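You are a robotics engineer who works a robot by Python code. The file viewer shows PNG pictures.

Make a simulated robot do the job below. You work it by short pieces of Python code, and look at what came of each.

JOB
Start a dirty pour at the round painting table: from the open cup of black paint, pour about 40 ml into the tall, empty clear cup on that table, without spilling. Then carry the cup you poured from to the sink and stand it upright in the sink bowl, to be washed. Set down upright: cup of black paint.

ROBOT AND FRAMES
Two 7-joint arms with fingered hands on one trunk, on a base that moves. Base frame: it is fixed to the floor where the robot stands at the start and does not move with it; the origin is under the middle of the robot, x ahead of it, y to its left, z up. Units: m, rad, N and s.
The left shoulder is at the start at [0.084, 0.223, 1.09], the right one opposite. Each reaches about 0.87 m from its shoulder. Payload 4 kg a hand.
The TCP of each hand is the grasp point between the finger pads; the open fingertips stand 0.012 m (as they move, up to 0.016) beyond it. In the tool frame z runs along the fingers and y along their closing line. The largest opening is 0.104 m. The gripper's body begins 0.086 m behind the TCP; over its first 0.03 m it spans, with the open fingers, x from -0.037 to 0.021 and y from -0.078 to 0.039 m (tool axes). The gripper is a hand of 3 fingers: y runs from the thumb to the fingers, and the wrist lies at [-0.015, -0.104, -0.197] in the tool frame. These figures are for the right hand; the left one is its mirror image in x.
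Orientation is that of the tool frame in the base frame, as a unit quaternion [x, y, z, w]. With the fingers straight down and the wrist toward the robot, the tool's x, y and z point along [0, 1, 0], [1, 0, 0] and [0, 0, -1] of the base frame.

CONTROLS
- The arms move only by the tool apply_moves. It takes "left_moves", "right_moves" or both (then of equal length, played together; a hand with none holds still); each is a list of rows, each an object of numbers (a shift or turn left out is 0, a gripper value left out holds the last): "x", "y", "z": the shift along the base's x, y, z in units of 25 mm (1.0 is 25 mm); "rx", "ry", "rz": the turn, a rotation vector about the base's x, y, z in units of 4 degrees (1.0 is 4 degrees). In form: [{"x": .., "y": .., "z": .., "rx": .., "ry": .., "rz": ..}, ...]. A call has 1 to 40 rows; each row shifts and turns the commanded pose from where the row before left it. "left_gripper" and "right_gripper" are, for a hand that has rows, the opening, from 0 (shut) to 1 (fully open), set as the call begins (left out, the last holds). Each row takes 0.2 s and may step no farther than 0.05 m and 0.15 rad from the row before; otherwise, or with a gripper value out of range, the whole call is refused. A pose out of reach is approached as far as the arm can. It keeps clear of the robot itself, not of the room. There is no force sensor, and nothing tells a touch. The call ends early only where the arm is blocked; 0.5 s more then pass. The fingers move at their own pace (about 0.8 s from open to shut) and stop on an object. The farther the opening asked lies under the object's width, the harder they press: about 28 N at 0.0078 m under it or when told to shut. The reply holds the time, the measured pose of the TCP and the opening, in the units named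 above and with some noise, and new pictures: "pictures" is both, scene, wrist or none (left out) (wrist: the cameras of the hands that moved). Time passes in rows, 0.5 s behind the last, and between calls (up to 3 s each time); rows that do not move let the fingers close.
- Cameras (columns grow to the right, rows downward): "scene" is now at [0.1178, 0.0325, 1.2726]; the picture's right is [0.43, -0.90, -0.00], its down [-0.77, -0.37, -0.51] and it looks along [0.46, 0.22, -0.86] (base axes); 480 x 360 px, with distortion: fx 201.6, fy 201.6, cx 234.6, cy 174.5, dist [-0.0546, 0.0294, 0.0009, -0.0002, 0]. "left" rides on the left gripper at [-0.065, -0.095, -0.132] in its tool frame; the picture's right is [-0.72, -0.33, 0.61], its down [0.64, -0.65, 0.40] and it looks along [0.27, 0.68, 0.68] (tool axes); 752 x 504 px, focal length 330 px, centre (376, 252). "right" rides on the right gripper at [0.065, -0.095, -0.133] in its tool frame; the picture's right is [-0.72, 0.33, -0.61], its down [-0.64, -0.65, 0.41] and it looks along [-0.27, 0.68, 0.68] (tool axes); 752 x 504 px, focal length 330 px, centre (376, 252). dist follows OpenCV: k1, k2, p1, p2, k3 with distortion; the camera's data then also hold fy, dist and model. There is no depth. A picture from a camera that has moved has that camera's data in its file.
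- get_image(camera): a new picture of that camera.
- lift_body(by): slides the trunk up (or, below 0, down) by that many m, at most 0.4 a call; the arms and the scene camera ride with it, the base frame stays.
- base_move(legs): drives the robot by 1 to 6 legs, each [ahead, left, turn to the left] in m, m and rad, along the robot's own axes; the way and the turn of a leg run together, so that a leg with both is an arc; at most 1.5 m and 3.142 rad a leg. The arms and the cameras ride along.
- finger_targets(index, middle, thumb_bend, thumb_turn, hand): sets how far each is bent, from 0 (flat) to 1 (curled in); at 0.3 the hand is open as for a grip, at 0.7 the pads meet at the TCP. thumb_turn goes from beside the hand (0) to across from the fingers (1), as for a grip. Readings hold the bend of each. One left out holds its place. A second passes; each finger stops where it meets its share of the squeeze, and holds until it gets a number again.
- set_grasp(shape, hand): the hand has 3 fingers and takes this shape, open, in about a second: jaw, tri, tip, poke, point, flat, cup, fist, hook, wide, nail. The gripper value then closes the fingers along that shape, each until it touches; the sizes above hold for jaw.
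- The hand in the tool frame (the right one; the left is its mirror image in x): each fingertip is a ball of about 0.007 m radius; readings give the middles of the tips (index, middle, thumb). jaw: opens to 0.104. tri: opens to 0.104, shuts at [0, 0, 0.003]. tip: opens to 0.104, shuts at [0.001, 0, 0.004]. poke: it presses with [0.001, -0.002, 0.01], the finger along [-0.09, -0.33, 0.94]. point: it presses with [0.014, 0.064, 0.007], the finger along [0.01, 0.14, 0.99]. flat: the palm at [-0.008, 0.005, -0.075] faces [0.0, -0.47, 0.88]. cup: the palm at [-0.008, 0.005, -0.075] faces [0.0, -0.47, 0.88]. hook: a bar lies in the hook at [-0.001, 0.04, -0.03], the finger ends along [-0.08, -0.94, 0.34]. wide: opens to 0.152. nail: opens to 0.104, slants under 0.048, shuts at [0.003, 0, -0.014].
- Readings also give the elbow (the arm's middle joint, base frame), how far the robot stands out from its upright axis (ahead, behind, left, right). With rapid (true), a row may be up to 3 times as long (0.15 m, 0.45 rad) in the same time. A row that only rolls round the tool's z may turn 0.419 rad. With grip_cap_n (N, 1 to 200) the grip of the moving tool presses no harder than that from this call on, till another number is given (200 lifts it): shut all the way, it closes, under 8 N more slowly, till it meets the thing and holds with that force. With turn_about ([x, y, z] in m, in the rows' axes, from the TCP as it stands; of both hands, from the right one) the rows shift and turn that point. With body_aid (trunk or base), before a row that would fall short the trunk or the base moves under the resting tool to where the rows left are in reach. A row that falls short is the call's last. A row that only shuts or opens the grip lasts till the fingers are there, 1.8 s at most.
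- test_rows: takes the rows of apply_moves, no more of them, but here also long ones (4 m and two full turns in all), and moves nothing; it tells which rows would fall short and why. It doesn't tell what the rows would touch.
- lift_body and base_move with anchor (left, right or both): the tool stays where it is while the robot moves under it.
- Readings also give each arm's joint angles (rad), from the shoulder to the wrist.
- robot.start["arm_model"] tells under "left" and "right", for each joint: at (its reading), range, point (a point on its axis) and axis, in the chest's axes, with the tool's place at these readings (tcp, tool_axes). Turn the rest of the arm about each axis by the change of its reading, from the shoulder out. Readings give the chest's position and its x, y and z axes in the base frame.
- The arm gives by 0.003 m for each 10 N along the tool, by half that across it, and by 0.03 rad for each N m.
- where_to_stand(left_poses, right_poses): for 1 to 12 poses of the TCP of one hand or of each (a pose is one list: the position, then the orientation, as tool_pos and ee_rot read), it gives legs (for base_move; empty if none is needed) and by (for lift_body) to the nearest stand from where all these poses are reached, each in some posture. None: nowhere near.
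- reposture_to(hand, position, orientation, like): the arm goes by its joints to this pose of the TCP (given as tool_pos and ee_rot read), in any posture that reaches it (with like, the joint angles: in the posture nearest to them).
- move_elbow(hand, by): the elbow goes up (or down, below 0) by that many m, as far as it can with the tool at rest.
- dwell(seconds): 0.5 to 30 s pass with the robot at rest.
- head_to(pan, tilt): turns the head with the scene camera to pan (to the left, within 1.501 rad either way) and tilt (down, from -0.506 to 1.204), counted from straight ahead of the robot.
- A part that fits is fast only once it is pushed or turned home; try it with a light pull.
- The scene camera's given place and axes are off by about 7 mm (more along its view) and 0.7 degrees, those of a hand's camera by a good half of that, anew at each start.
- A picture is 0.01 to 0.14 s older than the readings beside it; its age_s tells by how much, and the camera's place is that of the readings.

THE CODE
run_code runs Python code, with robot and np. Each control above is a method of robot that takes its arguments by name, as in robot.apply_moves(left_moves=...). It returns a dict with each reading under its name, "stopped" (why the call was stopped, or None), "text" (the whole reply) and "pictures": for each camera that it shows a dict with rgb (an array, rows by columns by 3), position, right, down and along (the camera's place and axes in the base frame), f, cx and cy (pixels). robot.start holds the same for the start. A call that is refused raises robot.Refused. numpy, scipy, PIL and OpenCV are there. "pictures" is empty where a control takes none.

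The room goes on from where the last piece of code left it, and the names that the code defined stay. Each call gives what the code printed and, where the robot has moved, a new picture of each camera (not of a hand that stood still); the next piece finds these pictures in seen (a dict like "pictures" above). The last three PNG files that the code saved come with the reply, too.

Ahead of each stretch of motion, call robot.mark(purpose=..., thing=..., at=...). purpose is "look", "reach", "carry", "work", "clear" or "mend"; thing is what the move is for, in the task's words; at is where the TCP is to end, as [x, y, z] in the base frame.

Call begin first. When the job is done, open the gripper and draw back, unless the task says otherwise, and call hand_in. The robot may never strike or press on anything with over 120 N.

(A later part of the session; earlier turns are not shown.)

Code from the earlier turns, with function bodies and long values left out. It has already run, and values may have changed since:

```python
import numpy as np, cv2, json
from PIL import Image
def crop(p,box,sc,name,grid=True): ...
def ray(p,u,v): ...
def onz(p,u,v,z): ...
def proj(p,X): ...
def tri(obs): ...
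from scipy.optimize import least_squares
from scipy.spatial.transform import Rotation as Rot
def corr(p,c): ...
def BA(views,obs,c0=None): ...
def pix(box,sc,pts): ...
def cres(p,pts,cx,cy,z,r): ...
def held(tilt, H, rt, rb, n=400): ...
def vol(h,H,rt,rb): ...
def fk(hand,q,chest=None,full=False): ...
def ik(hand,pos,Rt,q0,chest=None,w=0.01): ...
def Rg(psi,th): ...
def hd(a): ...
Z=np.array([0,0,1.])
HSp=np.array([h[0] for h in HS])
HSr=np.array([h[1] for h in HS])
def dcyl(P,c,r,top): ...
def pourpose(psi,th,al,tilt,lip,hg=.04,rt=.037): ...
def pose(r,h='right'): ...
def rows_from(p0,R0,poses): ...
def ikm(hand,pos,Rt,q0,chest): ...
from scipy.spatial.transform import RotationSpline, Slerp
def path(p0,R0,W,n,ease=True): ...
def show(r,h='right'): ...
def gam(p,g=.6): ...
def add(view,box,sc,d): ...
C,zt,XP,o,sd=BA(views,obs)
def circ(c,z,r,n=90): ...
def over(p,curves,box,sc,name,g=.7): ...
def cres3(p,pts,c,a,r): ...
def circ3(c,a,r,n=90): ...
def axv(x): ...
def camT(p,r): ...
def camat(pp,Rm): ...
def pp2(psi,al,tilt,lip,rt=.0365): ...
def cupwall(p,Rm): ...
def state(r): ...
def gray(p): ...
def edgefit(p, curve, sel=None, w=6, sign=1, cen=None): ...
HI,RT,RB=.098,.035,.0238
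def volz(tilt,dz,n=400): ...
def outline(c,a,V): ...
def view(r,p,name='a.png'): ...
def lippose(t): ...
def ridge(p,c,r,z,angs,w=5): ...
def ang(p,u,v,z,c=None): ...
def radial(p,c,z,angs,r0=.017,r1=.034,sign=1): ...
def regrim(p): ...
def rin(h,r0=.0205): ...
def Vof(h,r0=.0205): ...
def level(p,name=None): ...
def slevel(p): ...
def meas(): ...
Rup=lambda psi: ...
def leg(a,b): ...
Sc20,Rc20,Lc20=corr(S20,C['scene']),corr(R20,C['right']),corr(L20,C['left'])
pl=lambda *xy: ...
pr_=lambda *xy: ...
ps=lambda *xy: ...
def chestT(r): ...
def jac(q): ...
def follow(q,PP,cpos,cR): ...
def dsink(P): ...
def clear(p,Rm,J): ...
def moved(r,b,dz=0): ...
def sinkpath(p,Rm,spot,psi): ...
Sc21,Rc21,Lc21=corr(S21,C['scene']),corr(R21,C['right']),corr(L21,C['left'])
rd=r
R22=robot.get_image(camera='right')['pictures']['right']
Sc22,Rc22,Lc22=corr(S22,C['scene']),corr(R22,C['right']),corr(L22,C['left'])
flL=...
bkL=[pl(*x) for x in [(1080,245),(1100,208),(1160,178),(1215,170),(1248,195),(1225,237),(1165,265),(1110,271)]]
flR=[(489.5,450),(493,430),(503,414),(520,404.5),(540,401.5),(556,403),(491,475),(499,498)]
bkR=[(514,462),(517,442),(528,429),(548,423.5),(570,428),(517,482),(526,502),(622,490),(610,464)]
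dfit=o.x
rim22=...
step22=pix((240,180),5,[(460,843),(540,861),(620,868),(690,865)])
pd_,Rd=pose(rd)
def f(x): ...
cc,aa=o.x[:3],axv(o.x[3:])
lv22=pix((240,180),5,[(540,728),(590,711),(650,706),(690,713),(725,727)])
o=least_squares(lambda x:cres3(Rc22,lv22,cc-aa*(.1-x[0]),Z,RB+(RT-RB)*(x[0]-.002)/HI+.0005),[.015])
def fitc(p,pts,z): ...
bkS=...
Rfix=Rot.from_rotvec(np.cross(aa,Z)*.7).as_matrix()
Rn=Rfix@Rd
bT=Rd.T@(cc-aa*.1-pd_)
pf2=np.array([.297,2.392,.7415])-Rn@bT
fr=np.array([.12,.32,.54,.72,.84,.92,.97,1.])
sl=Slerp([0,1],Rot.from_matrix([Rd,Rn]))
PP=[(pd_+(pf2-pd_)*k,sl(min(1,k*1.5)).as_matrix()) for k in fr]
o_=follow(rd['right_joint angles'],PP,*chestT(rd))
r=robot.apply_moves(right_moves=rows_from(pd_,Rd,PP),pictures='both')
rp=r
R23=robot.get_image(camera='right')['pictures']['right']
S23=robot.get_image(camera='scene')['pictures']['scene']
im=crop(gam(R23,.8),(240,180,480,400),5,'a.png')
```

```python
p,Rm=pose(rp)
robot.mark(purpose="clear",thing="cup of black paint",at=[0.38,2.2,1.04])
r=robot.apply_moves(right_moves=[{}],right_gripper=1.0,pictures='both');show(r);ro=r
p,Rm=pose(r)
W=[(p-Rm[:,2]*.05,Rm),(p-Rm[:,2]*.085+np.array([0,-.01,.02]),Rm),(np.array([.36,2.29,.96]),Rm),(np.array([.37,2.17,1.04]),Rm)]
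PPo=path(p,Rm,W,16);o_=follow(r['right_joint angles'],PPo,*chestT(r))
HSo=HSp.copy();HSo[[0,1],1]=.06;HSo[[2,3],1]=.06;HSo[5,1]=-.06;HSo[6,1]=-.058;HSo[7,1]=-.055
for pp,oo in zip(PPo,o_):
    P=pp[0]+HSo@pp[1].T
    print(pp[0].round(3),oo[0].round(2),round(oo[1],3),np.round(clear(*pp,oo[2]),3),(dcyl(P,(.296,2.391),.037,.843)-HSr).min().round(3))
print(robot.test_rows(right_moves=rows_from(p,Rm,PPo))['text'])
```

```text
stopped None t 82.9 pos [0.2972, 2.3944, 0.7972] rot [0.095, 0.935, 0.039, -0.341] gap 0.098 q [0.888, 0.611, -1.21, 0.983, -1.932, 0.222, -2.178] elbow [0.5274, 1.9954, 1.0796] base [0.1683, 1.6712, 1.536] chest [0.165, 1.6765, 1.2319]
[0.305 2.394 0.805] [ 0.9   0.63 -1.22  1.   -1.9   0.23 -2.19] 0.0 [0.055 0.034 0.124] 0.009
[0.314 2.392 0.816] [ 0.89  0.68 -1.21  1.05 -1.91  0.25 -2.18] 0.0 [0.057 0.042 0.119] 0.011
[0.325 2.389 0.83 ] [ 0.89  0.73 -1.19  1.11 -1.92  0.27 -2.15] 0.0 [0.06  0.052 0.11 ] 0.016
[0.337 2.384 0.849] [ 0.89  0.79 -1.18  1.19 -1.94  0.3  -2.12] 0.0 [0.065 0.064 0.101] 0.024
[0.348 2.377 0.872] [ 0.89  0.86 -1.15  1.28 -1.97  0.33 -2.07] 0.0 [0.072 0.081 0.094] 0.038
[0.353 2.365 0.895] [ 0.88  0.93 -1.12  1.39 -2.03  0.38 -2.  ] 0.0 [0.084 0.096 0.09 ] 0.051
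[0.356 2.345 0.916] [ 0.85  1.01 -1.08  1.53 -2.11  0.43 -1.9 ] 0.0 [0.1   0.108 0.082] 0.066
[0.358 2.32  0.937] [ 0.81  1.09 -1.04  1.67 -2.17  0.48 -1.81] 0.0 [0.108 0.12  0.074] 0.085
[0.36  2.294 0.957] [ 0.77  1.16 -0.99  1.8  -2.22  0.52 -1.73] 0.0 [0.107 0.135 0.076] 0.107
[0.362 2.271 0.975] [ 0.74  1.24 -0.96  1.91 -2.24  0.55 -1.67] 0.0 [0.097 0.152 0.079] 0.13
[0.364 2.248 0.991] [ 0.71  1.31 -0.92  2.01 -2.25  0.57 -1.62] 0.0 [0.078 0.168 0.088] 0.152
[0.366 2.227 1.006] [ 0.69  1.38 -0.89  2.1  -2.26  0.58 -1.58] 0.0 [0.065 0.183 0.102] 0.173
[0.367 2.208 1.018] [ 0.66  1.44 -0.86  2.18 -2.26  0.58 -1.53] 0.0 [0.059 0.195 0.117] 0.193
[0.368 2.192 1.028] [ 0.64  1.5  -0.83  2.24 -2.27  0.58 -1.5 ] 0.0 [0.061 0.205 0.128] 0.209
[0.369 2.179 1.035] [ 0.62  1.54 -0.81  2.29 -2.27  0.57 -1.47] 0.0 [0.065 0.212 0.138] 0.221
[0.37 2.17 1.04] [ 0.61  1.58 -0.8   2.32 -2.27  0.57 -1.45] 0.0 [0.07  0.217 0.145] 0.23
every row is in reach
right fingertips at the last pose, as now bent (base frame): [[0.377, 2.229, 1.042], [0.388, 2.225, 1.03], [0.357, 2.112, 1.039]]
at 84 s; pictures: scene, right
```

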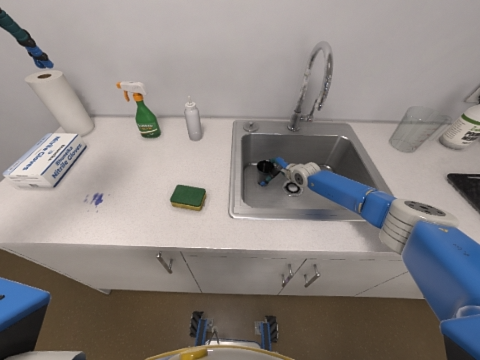

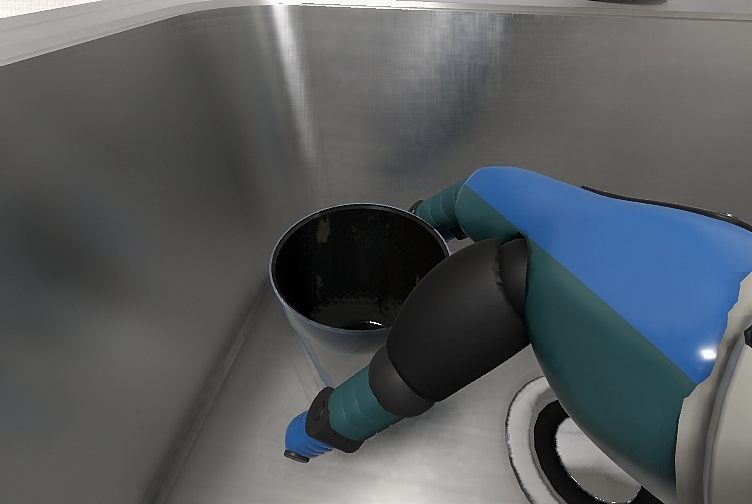

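```python
robot.mark(purpose="clear",thing="cup of black paint",at=[0.37,2.17,1.04])
r=robot.apply_moves(right_moves=rows_from(p,Rm,PPo),pictures='both');show(r);re_=r
S24=robot.get_image(camera='scene')['pictures']['scene'];R24=robot.get_image(camera='right')['pictures']['right']
Sc24,Rc24=corr(S24,C['scene']),corr(R24,C['right'])
cs=np.array([.296,2.391]);cvs=[(circ(cs,.843,.0372,40),(255,0,0)),(circ(cs,.743,.0244,30),(0,255,0))]
over(Sc24,cvs,(235,140,315,210),13,'b.png',.9)
u,v=proj(Rc24,[*cs,.8])[0];print(u,v);over(Rc24,cvs,(int(u)-70,int(v)-70,int(u)+70,int(v)+70),7,'a.png',.8)
```

```text
stopped None t 87.3 pos [0.3704, 2.17, 1.0406] rot [0.095, 0.935, 0.04, -0.341] gap 0.098 q [0.576, 1.574, -0.764, 2.327, -2.269, 0.572, -1.454] elbow [0.7073, 1.8125, 1.2445] base [0.1683, 1.6712, 1.536] chest [0.1655, 1.6754, 1.2324]
341.8959070179626 280.5049760453096
at 88 s; pictures: scene, right, b.png, a.png
```

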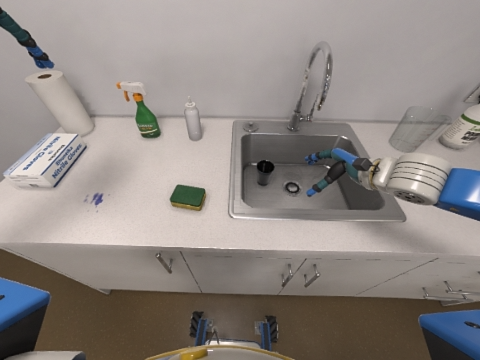

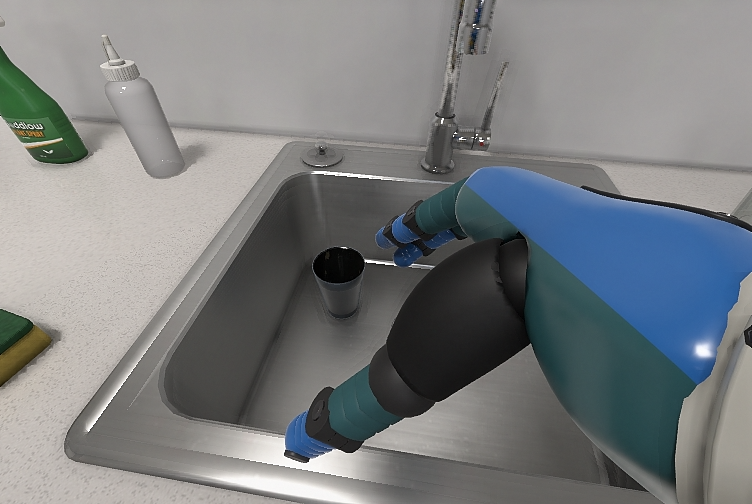

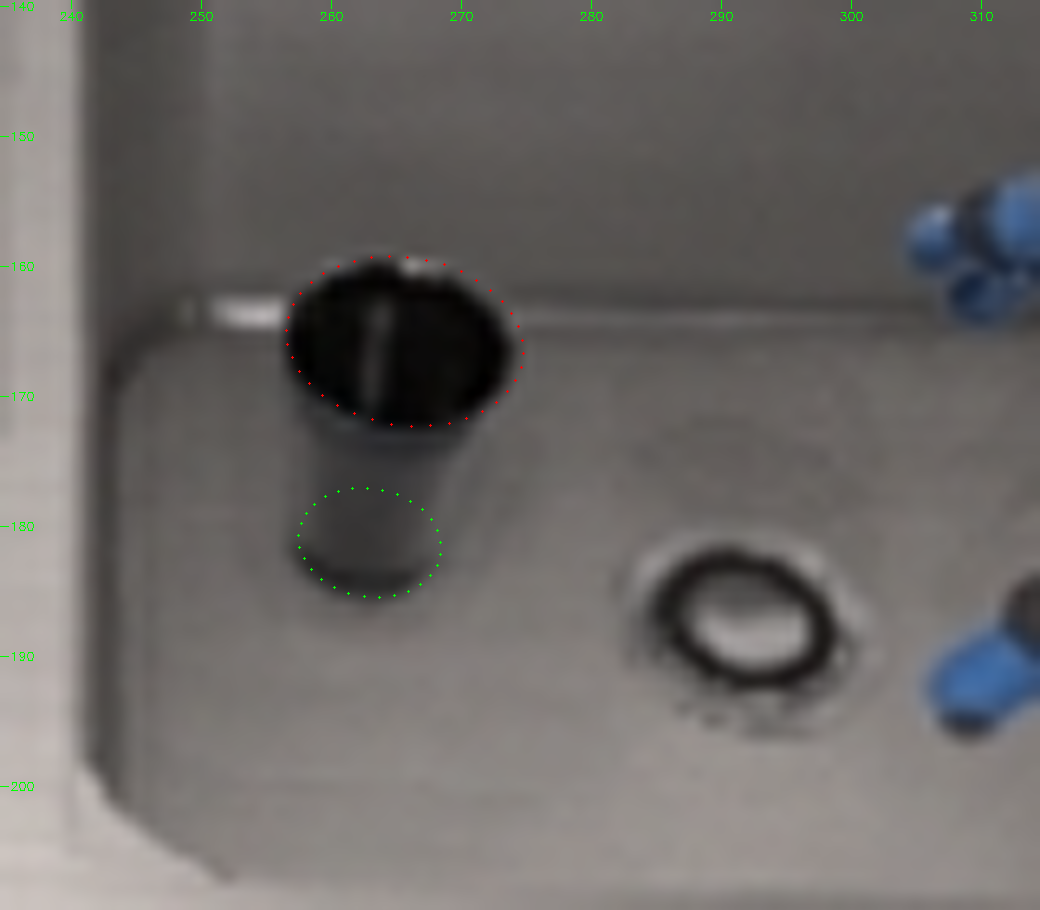

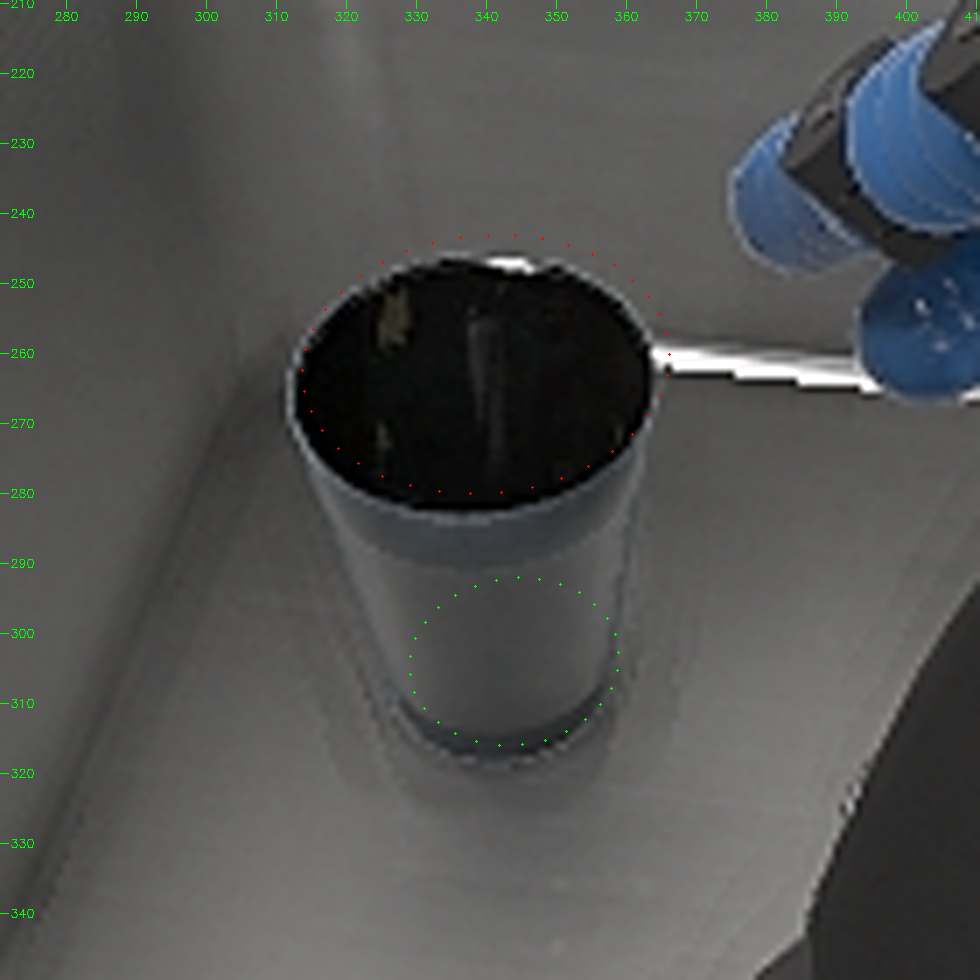

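Request:
hand_in()

```text
Handed in.
```

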